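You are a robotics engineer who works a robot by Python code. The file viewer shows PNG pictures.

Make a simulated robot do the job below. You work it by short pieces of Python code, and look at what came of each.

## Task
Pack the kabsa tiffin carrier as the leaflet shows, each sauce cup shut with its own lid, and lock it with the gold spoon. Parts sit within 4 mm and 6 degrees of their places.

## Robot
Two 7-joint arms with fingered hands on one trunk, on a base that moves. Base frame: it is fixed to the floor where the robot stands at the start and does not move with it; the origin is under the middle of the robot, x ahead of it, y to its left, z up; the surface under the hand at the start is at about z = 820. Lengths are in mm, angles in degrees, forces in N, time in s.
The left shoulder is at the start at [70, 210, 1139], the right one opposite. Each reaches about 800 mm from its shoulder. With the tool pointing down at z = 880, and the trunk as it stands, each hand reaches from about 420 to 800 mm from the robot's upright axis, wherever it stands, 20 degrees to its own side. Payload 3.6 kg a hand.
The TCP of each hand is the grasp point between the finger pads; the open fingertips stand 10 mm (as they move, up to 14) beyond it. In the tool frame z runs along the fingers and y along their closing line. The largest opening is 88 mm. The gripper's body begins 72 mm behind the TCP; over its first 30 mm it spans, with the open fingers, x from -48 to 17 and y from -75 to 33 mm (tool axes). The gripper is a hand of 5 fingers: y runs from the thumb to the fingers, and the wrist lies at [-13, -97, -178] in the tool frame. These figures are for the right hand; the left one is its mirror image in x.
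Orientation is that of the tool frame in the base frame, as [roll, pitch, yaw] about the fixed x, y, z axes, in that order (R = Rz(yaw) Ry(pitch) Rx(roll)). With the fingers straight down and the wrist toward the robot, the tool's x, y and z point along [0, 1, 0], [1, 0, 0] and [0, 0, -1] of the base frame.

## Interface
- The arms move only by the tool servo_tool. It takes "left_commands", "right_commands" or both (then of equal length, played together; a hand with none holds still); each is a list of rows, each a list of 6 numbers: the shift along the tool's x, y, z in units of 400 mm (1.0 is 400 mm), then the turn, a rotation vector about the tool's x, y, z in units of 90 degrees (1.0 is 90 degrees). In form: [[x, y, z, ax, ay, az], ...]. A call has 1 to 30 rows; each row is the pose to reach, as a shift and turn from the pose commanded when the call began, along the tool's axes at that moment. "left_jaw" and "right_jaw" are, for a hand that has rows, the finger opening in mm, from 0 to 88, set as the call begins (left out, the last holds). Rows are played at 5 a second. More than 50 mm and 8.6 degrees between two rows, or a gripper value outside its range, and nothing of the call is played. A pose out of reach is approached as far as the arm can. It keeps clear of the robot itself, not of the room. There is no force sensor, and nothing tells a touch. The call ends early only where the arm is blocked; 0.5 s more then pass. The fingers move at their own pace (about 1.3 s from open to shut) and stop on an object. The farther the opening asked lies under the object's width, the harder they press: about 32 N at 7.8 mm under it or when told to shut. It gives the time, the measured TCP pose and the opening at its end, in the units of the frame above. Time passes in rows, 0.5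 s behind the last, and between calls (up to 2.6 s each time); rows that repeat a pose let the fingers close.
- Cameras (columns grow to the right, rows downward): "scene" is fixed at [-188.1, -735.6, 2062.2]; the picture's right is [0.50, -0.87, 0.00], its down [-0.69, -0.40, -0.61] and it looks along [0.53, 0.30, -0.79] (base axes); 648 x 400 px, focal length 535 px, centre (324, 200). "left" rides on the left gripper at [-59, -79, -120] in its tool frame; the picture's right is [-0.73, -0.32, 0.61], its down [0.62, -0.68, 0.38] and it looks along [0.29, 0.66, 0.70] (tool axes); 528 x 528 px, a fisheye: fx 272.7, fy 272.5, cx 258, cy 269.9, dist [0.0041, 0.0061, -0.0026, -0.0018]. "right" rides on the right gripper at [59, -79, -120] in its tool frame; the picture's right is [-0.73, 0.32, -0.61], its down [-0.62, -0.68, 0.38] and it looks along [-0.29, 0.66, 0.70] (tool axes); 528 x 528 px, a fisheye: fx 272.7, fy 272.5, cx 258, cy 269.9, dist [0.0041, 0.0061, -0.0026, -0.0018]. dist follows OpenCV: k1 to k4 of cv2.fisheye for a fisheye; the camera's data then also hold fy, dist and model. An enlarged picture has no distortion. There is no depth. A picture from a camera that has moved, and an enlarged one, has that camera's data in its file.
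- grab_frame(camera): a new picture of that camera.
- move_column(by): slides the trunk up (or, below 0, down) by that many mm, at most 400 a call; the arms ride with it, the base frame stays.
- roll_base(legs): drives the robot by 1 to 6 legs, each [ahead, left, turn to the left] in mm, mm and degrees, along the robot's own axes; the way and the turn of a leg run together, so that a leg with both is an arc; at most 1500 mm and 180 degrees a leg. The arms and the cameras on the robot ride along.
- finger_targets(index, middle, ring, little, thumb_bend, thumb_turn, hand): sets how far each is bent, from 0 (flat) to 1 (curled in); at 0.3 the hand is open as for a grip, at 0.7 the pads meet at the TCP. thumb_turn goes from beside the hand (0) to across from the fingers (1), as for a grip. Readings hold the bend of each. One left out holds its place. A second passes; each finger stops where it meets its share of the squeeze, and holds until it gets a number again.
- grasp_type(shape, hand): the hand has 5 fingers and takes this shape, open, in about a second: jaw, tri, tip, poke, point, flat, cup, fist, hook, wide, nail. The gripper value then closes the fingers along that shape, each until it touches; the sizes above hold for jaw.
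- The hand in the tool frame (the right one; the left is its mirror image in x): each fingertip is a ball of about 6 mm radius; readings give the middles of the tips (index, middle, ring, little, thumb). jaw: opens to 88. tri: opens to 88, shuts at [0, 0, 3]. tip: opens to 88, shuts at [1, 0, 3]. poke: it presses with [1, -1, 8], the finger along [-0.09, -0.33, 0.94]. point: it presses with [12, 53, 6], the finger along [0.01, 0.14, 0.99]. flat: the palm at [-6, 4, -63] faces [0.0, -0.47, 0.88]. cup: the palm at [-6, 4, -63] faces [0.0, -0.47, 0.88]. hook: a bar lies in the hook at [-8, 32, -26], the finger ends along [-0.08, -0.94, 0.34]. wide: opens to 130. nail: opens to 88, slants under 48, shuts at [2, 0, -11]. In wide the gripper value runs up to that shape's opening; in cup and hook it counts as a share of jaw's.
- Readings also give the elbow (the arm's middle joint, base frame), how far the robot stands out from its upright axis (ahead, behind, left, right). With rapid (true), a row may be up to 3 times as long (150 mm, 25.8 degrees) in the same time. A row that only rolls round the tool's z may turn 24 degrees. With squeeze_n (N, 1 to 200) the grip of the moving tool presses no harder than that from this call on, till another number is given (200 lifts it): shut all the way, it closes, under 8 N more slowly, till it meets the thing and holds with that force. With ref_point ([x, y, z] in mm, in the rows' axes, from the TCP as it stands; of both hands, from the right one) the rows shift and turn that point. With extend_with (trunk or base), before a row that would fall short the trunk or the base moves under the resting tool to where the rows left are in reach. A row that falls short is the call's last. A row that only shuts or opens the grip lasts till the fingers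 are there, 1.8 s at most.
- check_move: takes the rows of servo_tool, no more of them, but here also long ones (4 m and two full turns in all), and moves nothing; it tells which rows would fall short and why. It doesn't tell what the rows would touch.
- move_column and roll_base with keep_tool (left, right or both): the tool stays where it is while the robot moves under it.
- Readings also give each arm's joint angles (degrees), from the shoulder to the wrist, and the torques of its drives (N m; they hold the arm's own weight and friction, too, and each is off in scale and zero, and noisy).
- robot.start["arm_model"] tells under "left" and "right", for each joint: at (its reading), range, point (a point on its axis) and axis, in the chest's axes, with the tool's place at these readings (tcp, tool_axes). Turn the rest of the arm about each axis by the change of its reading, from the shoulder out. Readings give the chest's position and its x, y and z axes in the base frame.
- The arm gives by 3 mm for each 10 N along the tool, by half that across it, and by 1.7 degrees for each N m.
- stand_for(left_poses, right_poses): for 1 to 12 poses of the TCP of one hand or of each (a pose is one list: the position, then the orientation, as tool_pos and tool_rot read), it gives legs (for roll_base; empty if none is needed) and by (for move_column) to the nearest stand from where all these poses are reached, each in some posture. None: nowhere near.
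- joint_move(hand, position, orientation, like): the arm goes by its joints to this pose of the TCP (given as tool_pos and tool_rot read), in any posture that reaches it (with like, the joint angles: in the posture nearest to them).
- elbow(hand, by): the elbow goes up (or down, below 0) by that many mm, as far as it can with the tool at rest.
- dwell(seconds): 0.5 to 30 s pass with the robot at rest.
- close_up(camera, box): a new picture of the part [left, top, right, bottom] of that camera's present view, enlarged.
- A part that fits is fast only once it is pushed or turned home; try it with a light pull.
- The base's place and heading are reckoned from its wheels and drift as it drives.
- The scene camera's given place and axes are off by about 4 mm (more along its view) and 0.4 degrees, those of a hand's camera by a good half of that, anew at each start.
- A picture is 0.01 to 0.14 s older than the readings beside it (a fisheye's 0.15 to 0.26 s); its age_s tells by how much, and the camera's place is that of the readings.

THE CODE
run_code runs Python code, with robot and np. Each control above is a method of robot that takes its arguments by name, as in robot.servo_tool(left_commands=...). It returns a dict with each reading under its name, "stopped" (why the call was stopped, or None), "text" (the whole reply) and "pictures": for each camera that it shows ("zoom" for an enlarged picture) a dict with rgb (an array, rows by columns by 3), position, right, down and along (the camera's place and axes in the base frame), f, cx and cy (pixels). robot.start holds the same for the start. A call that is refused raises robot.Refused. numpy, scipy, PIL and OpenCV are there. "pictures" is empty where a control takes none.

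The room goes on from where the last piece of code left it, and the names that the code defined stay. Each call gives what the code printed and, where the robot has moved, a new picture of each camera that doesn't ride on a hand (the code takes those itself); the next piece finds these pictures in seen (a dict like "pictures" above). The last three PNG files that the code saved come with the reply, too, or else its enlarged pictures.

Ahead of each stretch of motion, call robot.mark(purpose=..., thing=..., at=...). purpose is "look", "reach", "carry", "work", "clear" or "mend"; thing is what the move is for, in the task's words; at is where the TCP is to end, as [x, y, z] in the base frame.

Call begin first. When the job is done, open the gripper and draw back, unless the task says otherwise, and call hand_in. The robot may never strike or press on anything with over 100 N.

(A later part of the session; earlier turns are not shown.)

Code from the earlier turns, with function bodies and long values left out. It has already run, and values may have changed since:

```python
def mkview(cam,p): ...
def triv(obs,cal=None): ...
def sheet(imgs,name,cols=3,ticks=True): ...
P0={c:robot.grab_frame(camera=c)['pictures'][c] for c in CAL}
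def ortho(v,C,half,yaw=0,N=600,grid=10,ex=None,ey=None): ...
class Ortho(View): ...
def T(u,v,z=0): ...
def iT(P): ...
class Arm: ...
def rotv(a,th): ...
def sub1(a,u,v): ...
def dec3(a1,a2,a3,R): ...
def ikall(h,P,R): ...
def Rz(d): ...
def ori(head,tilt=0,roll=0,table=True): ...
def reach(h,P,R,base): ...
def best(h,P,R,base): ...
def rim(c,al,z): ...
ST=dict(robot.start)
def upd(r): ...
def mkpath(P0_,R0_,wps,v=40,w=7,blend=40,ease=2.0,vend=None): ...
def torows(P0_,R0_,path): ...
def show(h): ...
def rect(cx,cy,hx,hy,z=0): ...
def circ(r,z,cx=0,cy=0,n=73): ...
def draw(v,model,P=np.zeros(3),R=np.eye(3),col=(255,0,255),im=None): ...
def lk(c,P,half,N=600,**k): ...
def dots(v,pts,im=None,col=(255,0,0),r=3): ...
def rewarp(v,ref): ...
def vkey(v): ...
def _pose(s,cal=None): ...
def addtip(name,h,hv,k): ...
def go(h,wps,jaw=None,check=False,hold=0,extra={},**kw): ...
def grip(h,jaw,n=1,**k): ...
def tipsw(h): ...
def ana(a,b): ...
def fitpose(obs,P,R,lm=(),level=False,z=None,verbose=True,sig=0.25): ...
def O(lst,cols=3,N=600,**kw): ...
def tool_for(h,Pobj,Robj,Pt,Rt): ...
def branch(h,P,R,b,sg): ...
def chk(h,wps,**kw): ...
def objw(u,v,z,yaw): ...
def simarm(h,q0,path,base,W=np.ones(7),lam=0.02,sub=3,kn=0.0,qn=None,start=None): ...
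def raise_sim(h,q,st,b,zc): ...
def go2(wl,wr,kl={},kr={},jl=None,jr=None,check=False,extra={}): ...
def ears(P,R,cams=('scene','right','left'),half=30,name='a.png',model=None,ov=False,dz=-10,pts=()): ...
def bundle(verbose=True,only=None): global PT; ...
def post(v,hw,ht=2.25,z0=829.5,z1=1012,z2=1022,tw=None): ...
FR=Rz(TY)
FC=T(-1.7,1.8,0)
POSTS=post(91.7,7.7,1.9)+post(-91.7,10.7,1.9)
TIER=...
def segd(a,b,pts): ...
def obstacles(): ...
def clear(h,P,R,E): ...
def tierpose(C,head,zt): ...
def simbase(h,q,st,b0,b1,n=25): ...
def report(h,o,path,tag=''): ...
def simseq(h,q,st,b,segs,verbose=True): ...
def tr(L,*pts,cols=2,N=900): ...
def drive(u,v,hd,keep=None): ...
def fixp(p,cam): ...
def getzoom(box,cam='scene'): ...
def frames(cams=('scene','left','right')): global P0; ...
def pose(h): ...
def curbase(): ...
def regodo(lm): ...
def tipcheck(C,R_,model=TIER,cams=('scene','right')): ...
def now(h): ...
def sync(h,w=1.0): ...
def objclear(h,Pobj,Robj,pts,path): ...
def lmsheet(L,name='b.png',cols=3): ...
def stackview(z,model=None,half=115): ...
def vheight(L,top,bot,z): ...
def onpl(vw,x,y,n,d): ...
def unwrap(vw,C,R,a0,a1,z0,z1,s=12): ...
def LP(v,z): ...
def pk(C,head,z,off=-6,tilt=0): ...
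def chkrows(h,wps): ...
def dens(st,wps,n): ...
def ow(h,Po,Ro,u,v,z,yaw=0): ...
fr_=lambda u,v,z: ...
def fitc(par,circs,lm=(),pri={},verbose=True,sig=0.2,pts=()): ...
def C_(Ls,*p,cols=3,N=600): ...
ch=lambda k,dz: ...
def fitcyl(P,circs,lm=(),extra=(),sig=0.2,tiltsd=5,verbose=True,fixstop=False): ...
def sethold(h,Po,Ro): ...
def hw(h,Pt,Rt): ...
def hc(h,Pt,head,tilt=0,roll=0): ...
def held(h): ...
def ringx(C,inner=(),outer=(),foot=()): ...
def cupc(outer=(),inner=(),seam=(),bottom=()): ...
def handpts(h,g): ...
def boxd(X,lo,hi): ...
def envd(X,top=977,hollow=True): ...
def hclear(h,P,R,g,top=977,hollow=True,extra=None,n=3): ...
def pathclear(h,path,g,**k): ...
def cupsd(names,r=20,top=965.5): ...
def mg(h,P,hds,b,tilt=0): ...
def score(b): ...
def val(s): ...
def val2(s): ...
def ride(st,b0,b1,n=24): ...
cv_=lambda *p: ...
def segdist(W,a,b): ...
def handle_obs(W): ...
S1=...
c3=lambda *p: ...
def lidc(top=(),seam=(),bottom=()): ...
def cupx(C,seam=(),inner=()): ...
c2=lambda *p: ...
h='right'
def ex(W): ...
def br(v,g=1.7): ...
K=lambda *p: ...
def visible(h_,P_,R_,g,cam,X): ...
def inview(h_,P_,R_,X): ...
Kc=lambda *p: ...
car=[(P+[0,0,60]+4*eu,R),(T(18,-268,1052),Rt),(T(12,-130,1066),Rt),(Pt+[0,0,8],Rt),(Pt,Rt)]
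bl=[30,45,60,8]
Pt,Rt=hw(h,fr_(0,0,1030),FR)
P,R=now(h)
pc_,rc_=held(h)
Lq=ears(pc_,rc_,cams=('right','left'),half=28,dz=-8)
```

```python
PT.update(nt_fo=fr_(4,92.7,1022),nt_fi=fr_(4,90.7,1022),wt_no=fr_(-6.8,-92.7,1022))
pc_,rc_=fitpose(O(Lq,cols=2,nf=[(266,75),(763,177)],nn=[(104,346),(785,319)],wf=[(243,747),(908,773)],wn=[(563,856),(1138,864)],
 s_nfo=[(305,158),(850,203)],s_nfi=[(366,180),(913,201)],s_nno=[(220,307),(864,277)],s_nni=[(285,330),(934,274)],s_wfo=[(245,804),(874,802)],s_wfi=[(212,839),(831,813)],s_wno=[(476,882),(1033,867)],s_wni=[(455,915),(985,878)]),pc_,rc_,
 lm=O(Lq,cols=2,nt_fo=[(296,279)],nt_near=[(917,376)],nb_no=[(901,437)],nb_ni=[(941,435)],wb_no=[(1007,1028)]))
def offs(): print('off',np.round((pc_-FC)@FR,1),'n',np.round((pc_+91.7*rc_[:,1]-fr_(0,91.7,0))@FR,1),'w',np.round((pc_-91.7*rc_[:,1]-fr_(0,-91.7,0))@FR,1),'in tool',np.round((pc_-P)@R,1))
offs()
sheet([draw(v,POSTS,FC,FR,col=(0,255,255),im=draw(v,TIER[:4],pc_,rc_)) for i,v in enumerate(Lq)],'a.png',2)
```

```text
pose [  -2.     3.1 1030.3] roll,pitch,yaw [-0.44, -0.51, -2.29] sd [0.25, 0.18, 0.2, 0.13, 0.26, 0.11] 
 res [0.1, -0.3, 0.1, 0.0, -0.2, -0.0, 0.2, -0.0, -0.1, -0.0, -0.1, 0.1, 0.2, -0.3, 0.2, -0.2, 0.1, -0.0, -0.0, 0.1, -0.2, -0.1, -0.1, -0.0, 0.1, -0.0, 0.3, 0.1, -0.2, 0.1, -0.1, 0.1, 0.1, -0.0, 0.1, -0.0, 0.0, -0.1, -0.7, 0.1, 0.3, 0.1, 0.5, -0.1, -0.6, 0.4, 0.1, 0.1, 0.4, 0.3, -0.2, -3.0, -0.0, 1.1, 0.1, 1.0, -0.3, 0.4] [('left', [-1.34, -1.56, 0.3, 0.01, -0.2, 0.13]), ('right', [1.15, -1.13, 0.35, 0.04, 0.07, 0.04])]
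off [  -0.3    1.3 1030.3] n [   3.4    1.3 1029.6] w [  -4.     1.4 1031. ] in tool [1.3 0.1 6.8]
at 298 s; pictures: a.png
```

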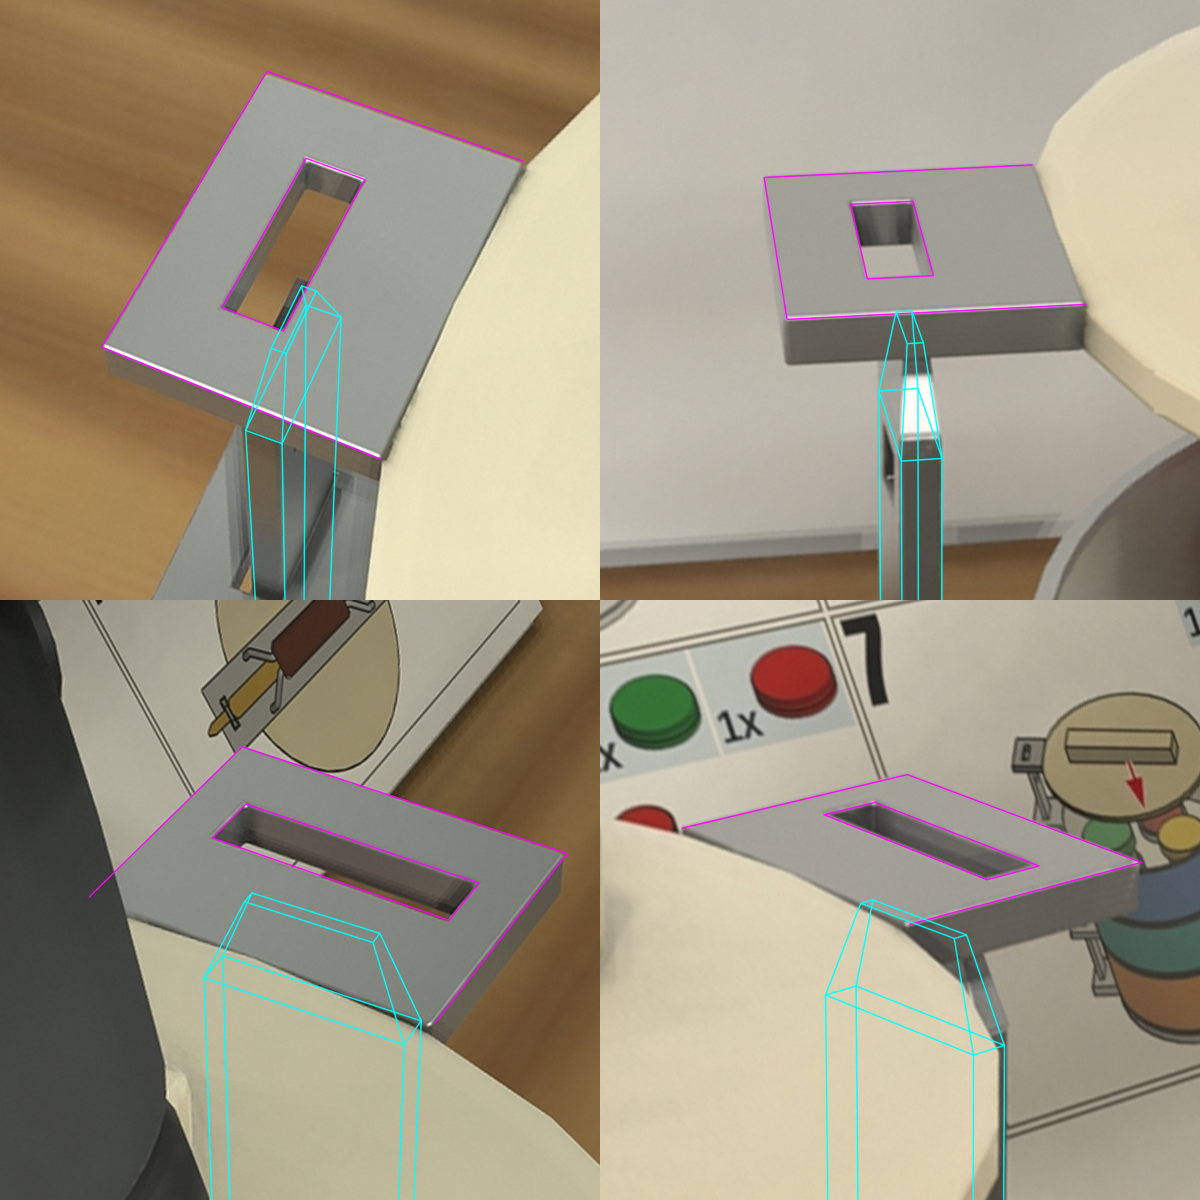

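```python
Lq_old=Lq
frames(); P,R=now(h); p2,r2=held(h)
Lq=ears(p2,r2,cams=('right','left'),half=28,dz=-8); print([P0[c]['age_s'] if 'age_s' in P0[c] else None for c in P0])
```

```text
now [  -2.4    1.7 1037.1] now-cmd [-2.   1.4 -0.5] [-0.23, -0.04, 0.1]
[0.104, 0.226, 0.196]
at 298 s; pictures: a.png
```

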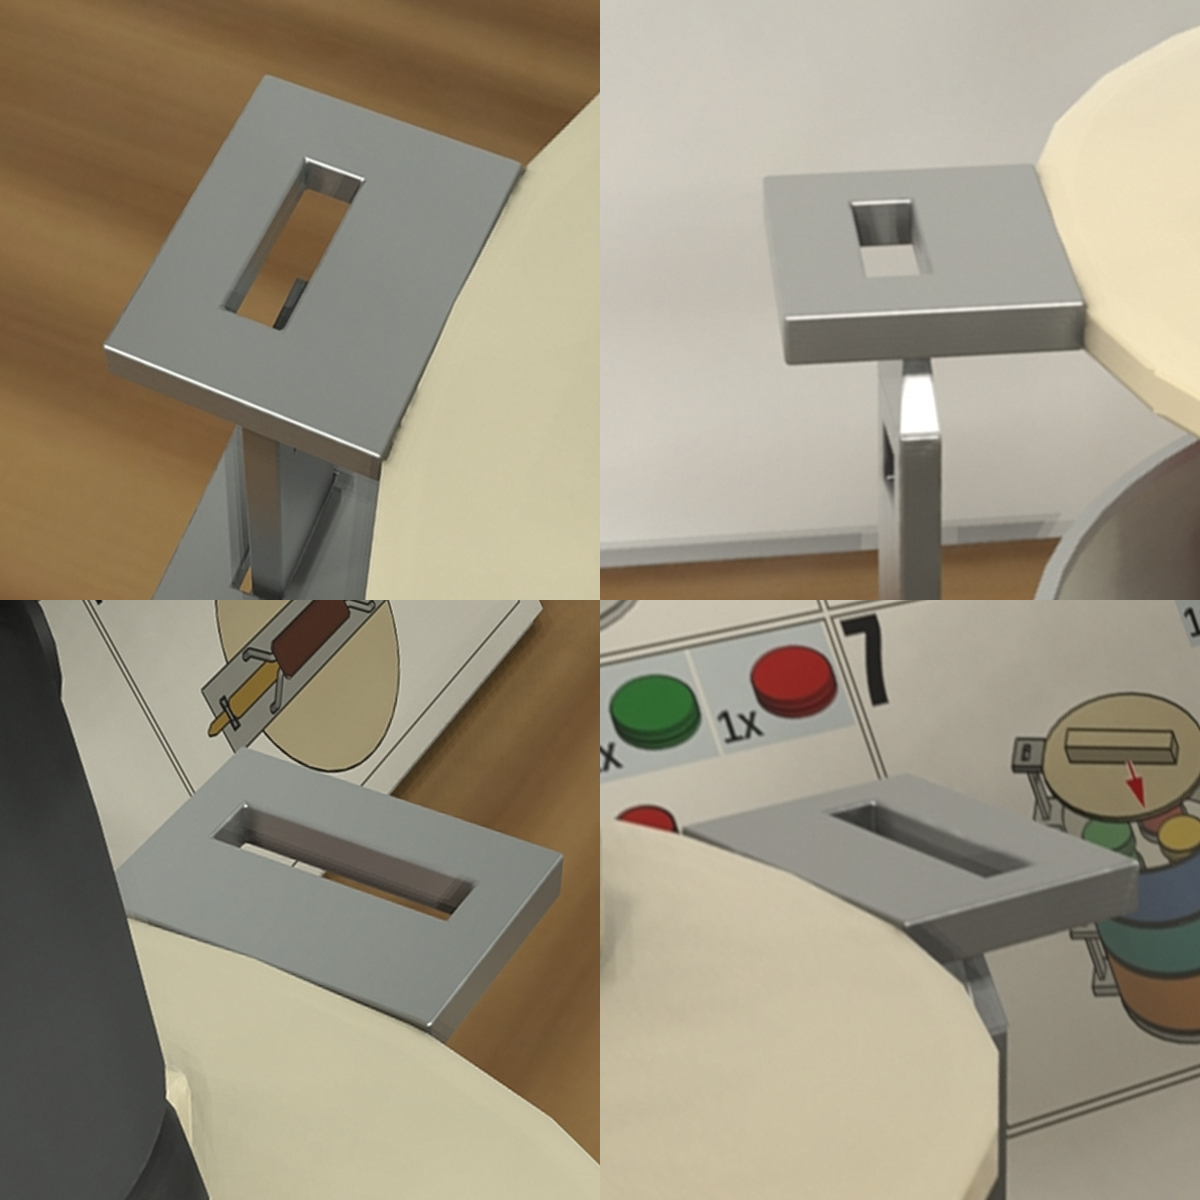

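```python
upd(robot.dwell(seconds=0.5))
frames(); P,R=now(h)
Lq=ears(p2,r2,cams=('right','left'),half=28,dz=-8); print(ST['right_fingertips'])
```

```text
now [  -2.4    1.9 1036.7] now-cmd [-2.   1.6 -0.9] [-0.24, -0.03, 0.1]
[[7.2, 12.8, 2.5], [-7.9, 13.3, 2.6], [-20.8, -3.9, -55.2], [-31.0, -5.0, -58.6], [0.4, -14.8, 1.9]]
at 299 s; pictures: scene, a.png
```

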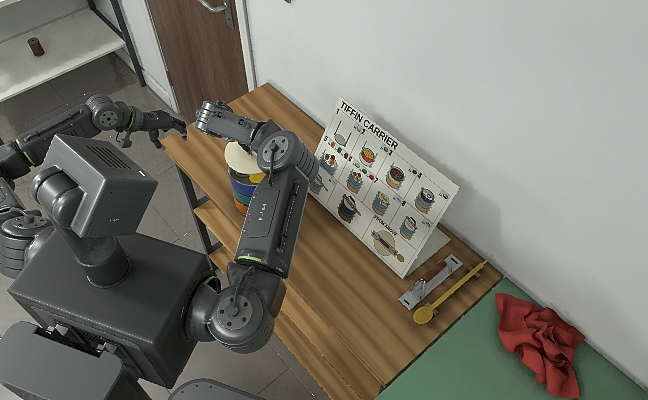

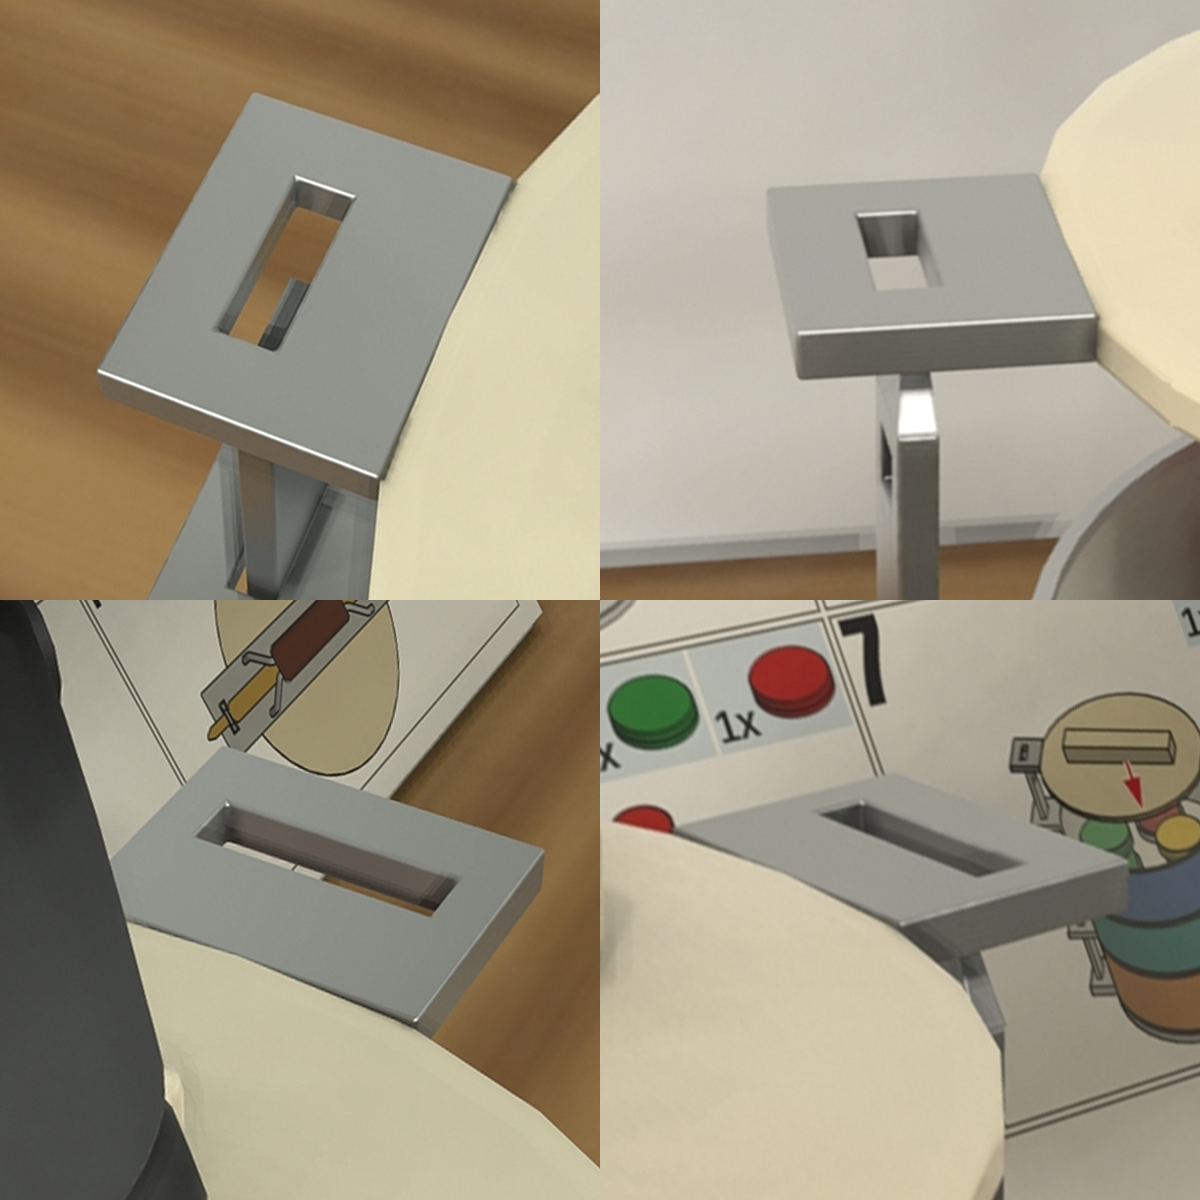

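```python
pc_,rc_=fitpose(O(Lq,cols=2,nf=[(254,92),(767,188)],nn=[(98,371),(798,334)],wf=[(225,747),(897,774)],wn=[(544,851),(1128,860)],
 s_nfo=[(296,177),(855,214)],s_nfi=[(357,196),(918,212)],s_nno=[(213,329),(875,290)],s_nni=[(277,351),(944,286)],s_wfo=[(227,803),(863,801)],s_wfi=[(194,838),(819,814)],s_wno=[(458,879),(1023,864)],s_wni=[(435,916),(978,876)]),p2,r2,
 lm=O(Lq,cols=2,nt_fo=[(291,279)],nt_fi=[(308,284)],nb_no=[(898,437)],nb_ni=[(938,435)],wb_no=[(1005,1028)]))
offs()
sheet([draw(v,POSTS,FC,FR,col=(0,255,255),im=draw(v,TIER[:4],pc_,rc_)) for i,v in enumerate(Lq)],'a.png',2)
```

```text
pose [  -1.6    2.4 1028.8] roll,pitch,yaw [-0.72, -0.64, -1.27] sd [0.22, 0.16, 0.2, 0.13, 0.26, 0.11] 
 res [0.1, -0.1, 0.1, 0.0, -0.1, -0.1, 0.0, -0.2, -0.2, -0.0, -0.2, -0.1, 0.2, -0.1, 0.2, -0.0, -0.0, 0.0, 0.0, 0.1, -0.2, 0.1, -0.0, -0.1, 0.2, -0.1, 0.1, 0.1, -0.0, 0.0, -0.2, 0.1, -0.0, 0.0, 0.0, -0.0, 0.0, -0.0, -0.5, -0.0, 0.3, 0.1, 0.6, -0.0, -0.3, 0.1, 0.0, 0.2, -0.0, -0.1, 0.2, 0.1, 0.0, -0.0, 0.1, -0.1, -0.3, 0.0] [('left', [-0.63, -0.96, 0.72, 0.0, -0.1, -0.06]), ('right', [1.42, -0.66, 1.21, 0.02, 0.07, 0.02])]
off [   0.1    0.6 1028.8] n [   2.1    0.6 1027.7] w [  -2.     0.7 1030. ] in tool [0.4 0.5 7.9]
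at 299 s; pictures: a.png
```

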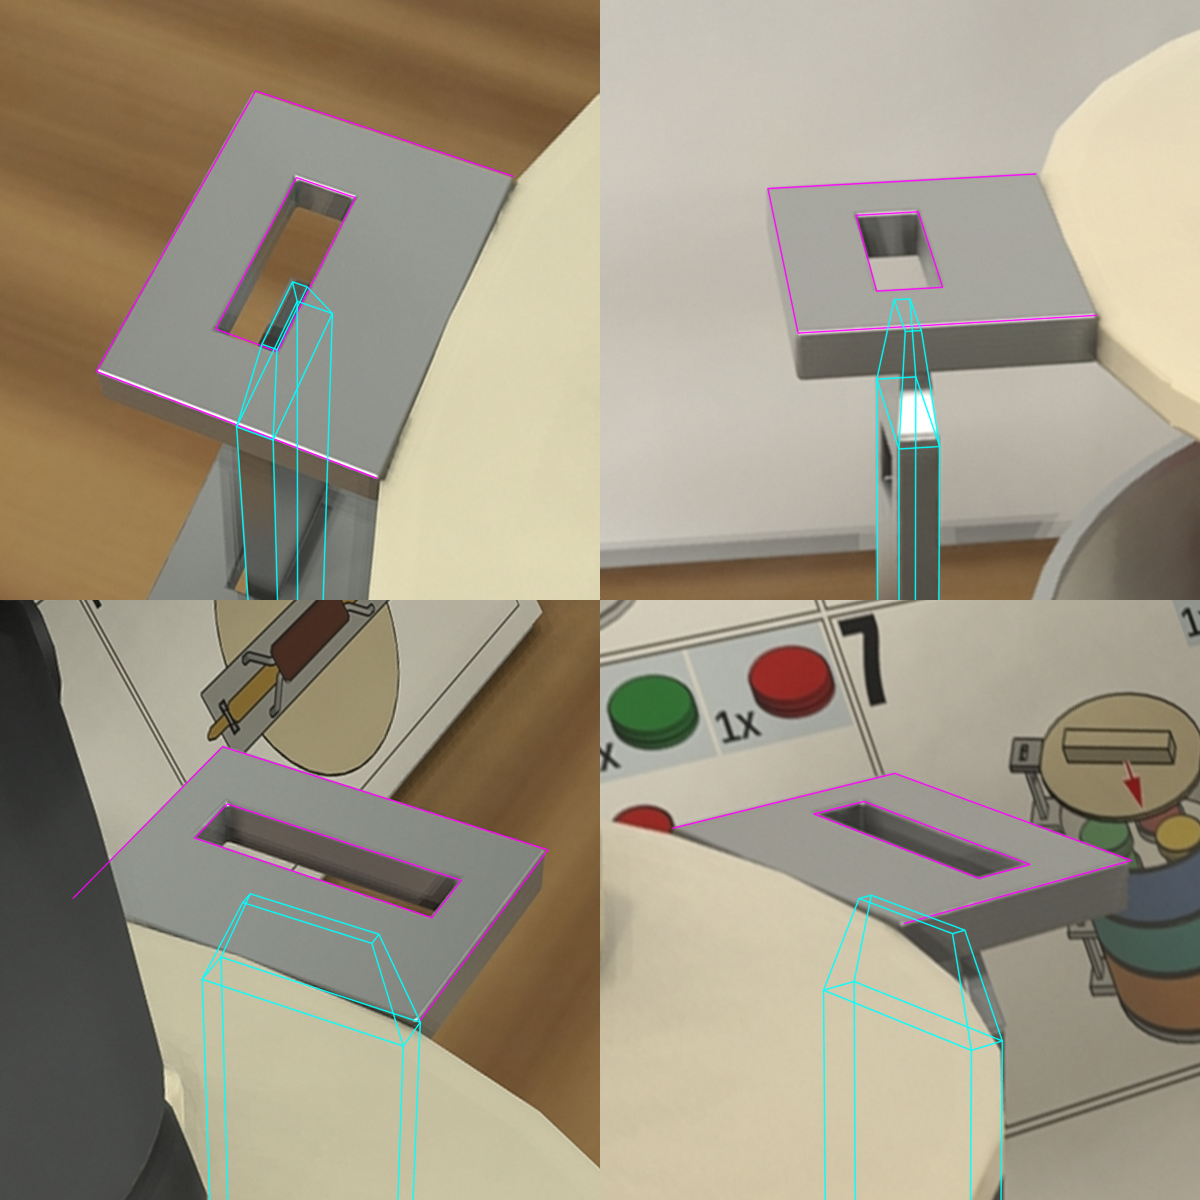

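```python
sethold(h,pc_,rc_); Pt,Rt=hw(h,fr_(0,0,1028),FR); P2,_=hw(h,fr_(0,0,1004),FR)
go(h,[(Pt,Rt),(P2,Rt)],v=2.6,w=0.8,blend=0.5,ease=1,hold=1)
frames(); P,R=now(h); p2,r2=held(h)
Lq=ears(p2,r2,cams=('right','left'),half=30,dz=2); print(ST['right_fingertips'])
```

```text
in tool [ 1.9 -1.5  8.8] axis [ 0.  0. -1.]
right T [  -1.4   -0.6 1010.2] rot [179.2, -1.5, 71.3] gap 15.0 q [101.3, -1.6, -118.8, 72.4, 71.6, -74.2, 110.5] t 301.6 stopped None
  meas-cmd [-1.1 -0.2 -2.5] [-0.13, -0.08, -0.06]
now [  -1.3   -0.3 1011.4] now-cmd [-1.   0.1 -1.4] [-0.08, -0.02, 0.01]
[[7.2, 12.8, 2.5], [-7.9, 13.3, 2.6], [-20.8, -3.9, -55.2], [-31.0, -5.0, -58.6], [0.4, -14.8, 1.9]]
at 302 s; pictures: scene, a.png
```

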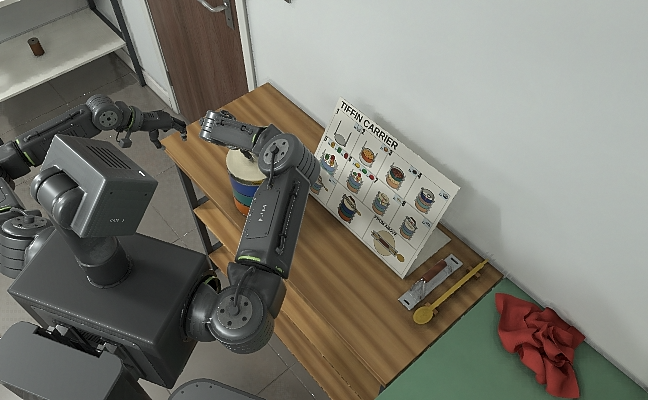

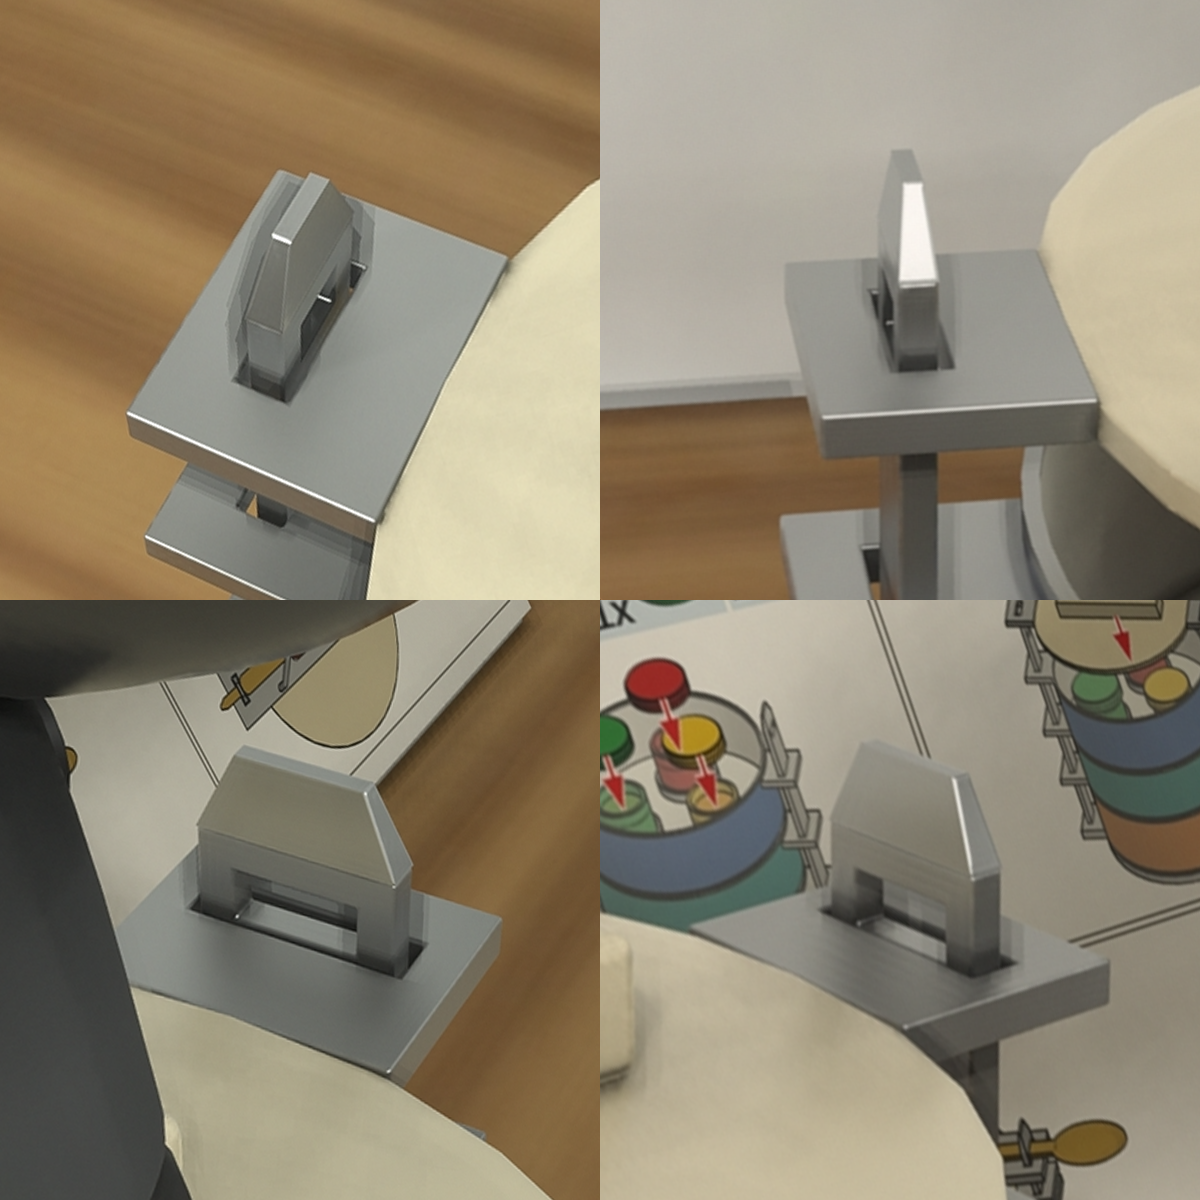

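```python
LPOST=Lq
PT.update(nt_no=fr_(-4,92.7,1022),nt_ni=fr_(-4,90.7,1022),wt_ni=fr_(-6.8,-90.7,1022),wt_fi=fr_(6.8,-90.7,1022),wt_fo=fr_(6.8,-92.7,1022),wb_fi=fr_(10.7,-89.8,1013.2))
pc_,rc_=fitpose(O(Lq,cols=2,nf=[(280,171),(785,263)],nn=[(127,412),(821,417)],wn=[(502,918),(1109,959)],s_nfi=[(366,267)],s_nno=[(232,380),(890,372)],s_nni=[(290,403),(956,369)],s_wfi=[(185,909),(820,910)],s_wno=[(428,948),(1017,962)],s_wni=[(405,980),(974,977)]),p2,r2,
 lm=O(Lq,cols=2,nt_fo=[(311,173),(892,150)],nt_fi=[(328,179),(912,150)],nt_no=[(272,235),(902,183)],nt_ni=[(291,240),(922,183)],wt_no=[(376,783),(970,774)],wt_ni=[(364,791),(955,778)],wt_fi=[(237,756),(862,744)],wt_fo=[(245,745),(876,740)]))
offs()
K2=lambda *p: C_(LPOST,*p,cols=2)
for nm,a_,b_ in (('nb_no',(246,325),(899,284)),('nb_ni',(282,336),(937,282)),('wb_ni',(393,887),(974,877)),('wb_no',(412,866),(1001,866)),('wb_fi',(197,826),(831,822)),('weye top far',(233,869),(854,868)),('weye top near',(357,907),(946,903)),('weye bot far',(237,918),(858,922))):
    X,r=triv(K2(a_,b_)); print(nm,np.round((X-FC)@FR,1),r)
```

```text
pose [  -2.1    1.6 1003.6] roll,pitch,yaw [0.39, 0.09, 0.16] sd [0.14, 0.13, 0.15, 0.16, 0.35, 0.09] 
 res [-0.1, -0.4, -0.0, 0.1, -0.2, -0.0, 0.2, 0.1, 0.1, -0.2, 0.2, 0.1, -0.1, -0.0, 0.1, -0.1, 0.3, 0.2, -0.2, -0.1, -0.2, 0.1, 0.3, 0.0, -0.3, 0.2, -0.1, -0.4, 0.2, 0.2, -0.3, -0.2, -0.1, 0.2, -0.0, 0.1, -0.1, -0.1, 0.2, 0.2, -0.0, -0.2, 0.0, 0.1, 0.1, -0.1, 0.1, 0.3, 0.1, -0.2, -0.3, 0.1, -0.3, -0.2, -0.0, 0.3, -0.3, -0.1, -0.0, 0.1, -0.0, -0.1, 0.2, 0.2, 0.1, -0.1] [('left', [-0.46, -1.19, 1.29, -0.04, -0.11, -0.05]), ('right', [0.21, -0.37, 0.19, 0.05, -0.01, -0.01])]
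off [  -0.4   -0.2 1003.6] n [  -0.6   -0.2 1004.3] w [  -0.1   -0.2 1003. ] in tool [ 1.6 -0.9  7.8]
nb_no [  -8.4   93.5 1013.2] [0.2, 0.2]
nb_ni [  -8.    89.9 1013. ] [0.08, 0.08]
wb_ni [ -10.3  -90.5 1012.6] [0.12, 0.12]
wb_no [ -10.8  -93.6 1013.2] [0.06, 0.06]
wb_fi [  11.5  -90.5 1012.5] [0.03, 0.03]
weye top far [   7.2  -90.  1008.9] [0.08, 0.08]
weye top near [  -6.6  -90.2 1009. ] [0.03, 0.03]
weye bot far [   6.7  -90.  1003.1] [0.09, 0.09]
at 302 s; pictures: none, as the robot has not moved
```

```python
sethold(h,pc_,rc_); Pt,Rt=hw(h,fr_(0,0,980.0),FR)
go(h,[(Pt,Rt)],v=4,w=0.8,ease=2,hold=1)
frames(); P,R=now(h); p2,r2=held(h)
Lq=ears(p2,r2,cams=('right','left'),half=30,dz=2); print(ST['right_fingertips']); sheet([lk('left',fr_(0,0,985),110,N=990),lk('scene',fr_(0,0,985),110,N=990)],'b.png',2)
```

```text
in tool [ 1.7 -1.9  9.1] axis [ 0.  0. -1.]
right T [ -2.    0.3 990.2] rot [179.2, -1.5, 71.3] gap 15.0 q [96.5, -1.1, -116.2, 71.1, 66.5, -75.4, 110.5] t 303.4 stopped None
  meas-cmd [-2.1  0.4  1.1] [0.26, 0.01, 0.1]
now [ -2.6   0.9 991.6] now-cmd [-2.6  1.   2.5] [0.24, 0.07, 0.14]
[[7.2, 12.8, 2.5], [-7.9, 13.3, 2.6], [-20.8, -3.9, -55.2], [-31.0, -5.0, -58.6], [0.4, -14.8, 1.9]]
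at 303 s; pictures: scene, a.png, b.png
```

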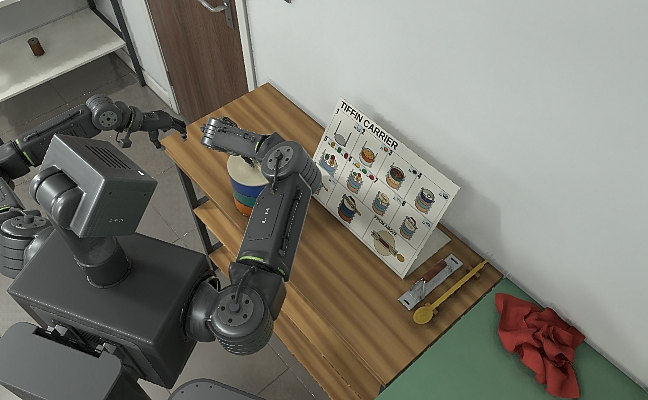

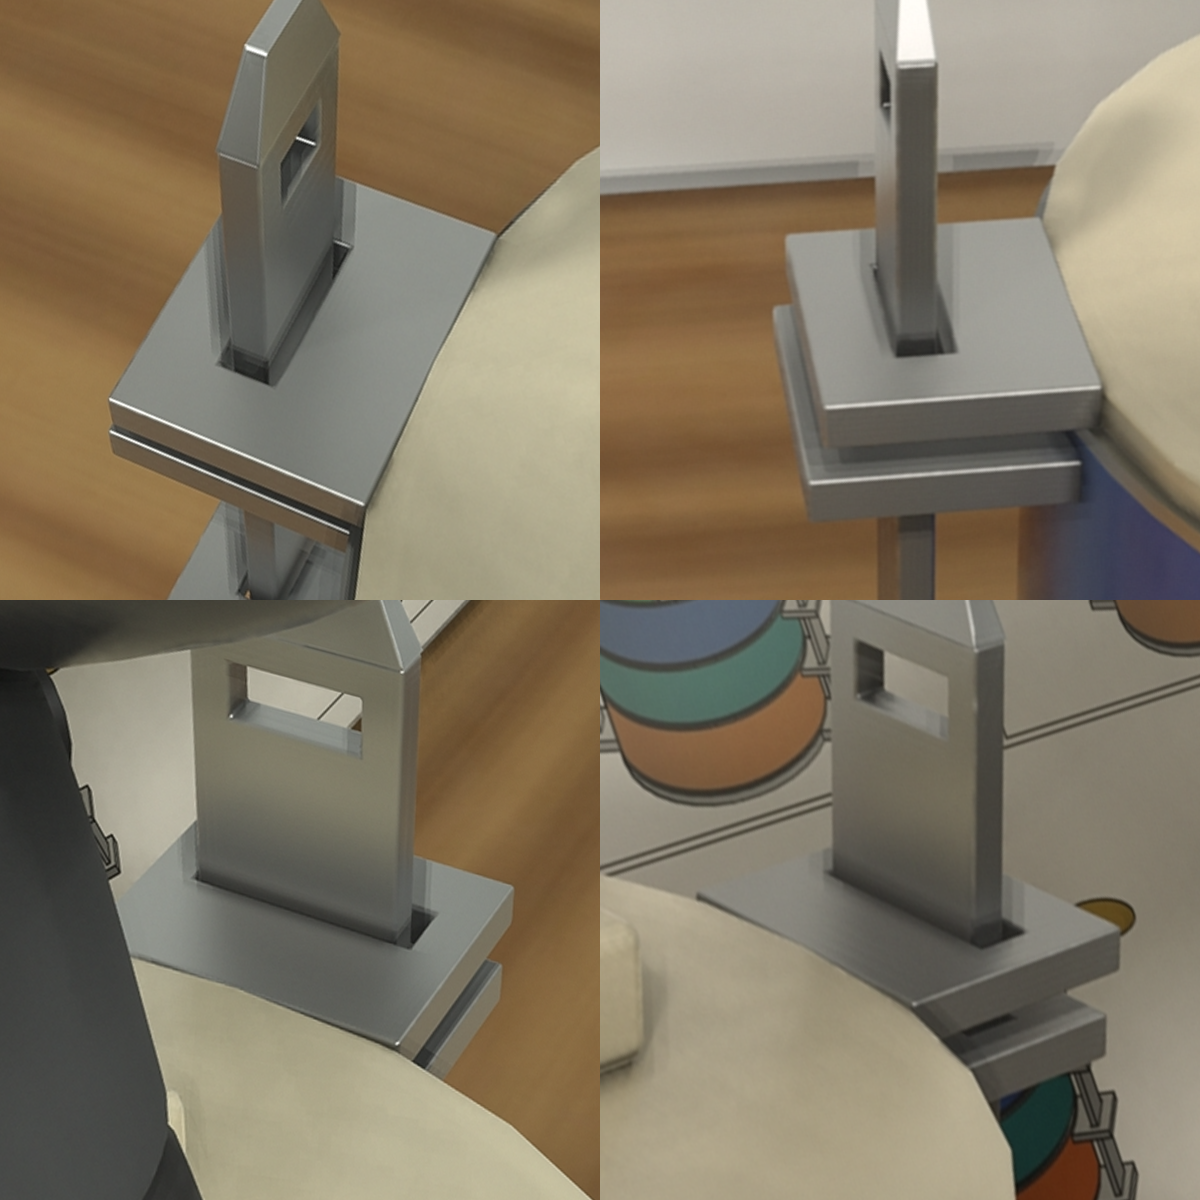

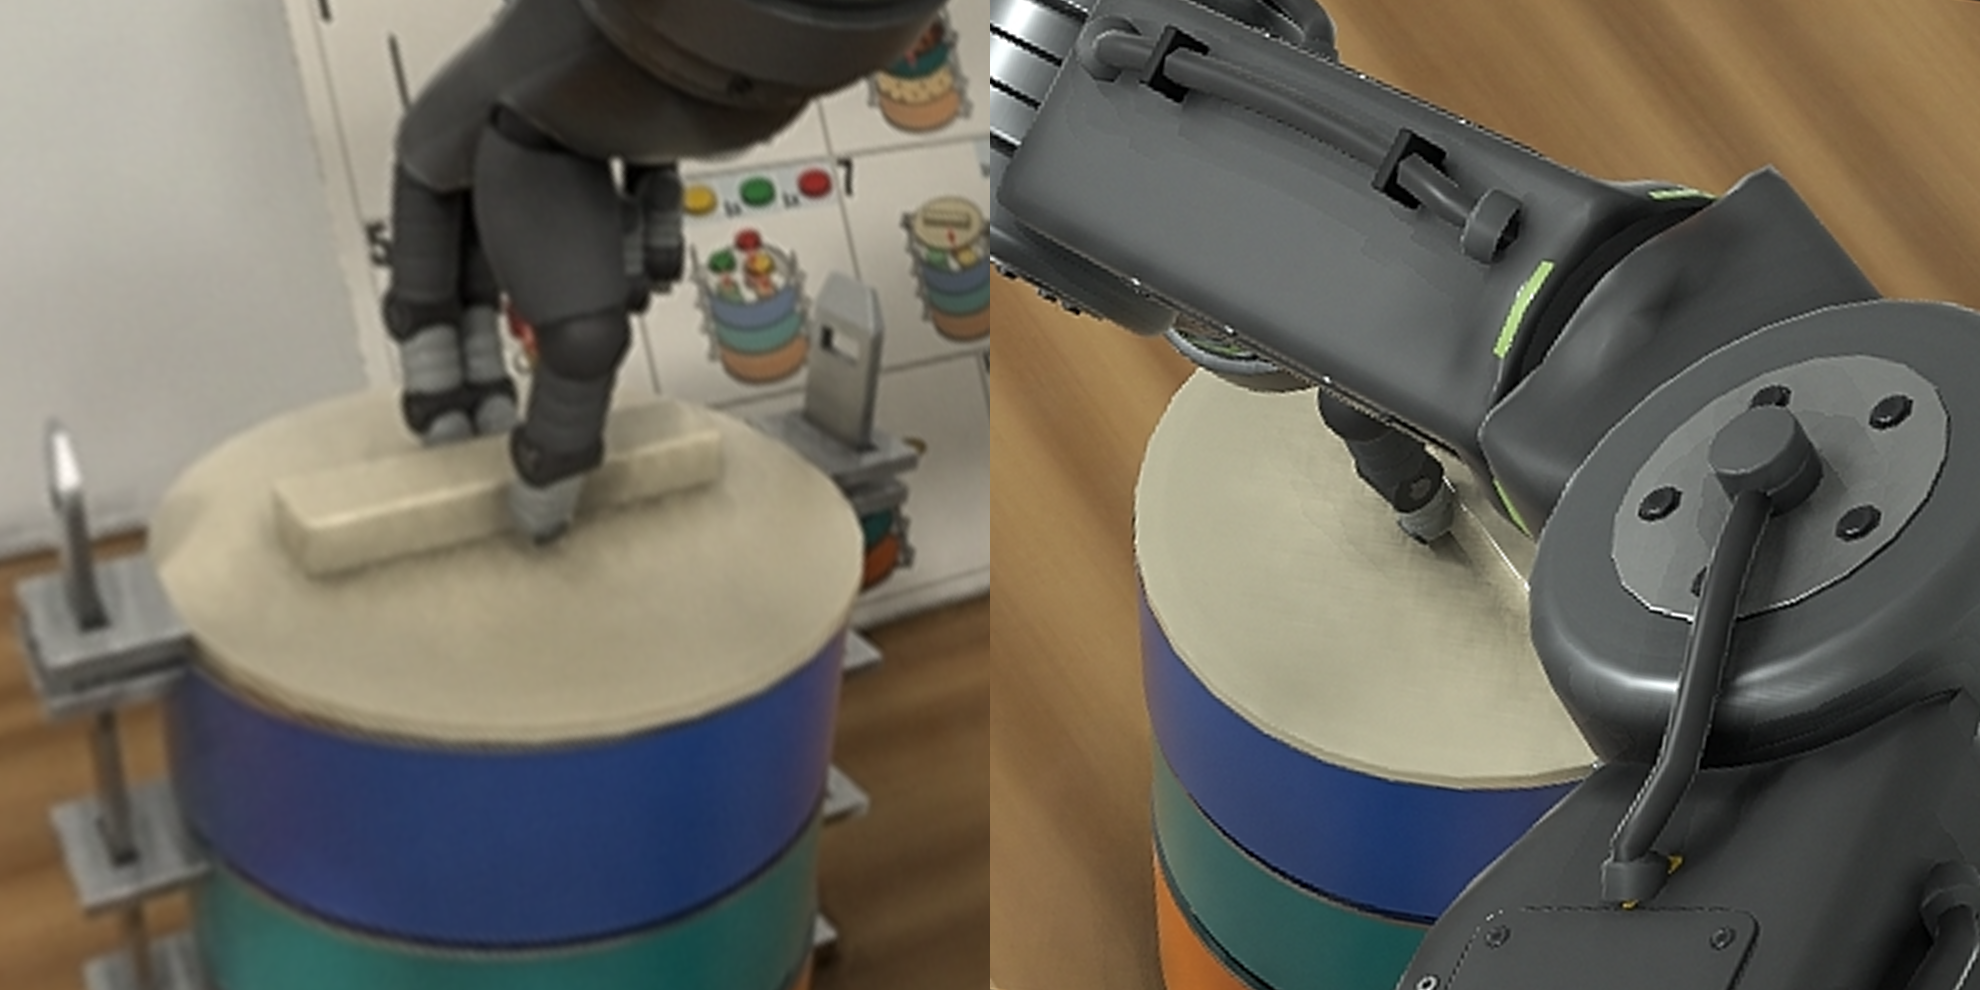

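```python
sheet(S1,'a.png',3)
Hs=[lk('scene',T(168,-508,845),125,N=990),lk('scene',T(175,-563,838),170,N=990)]; sheet(Hs,'b.png',2)
print([(v.cam,iT(v.pos0).tolist()) for v in S1[::3]])
```

```text
[('right', [7.9430403148348585, -526.0332558940138, 1012.7]), ('right', [7.9430403148348585, -526.0332558940138, 1012.7]), ('left', [-261.16120319893605, 130.17310351046604, 1192.9])]
at 303 s; pictures: a.png, b.png
```

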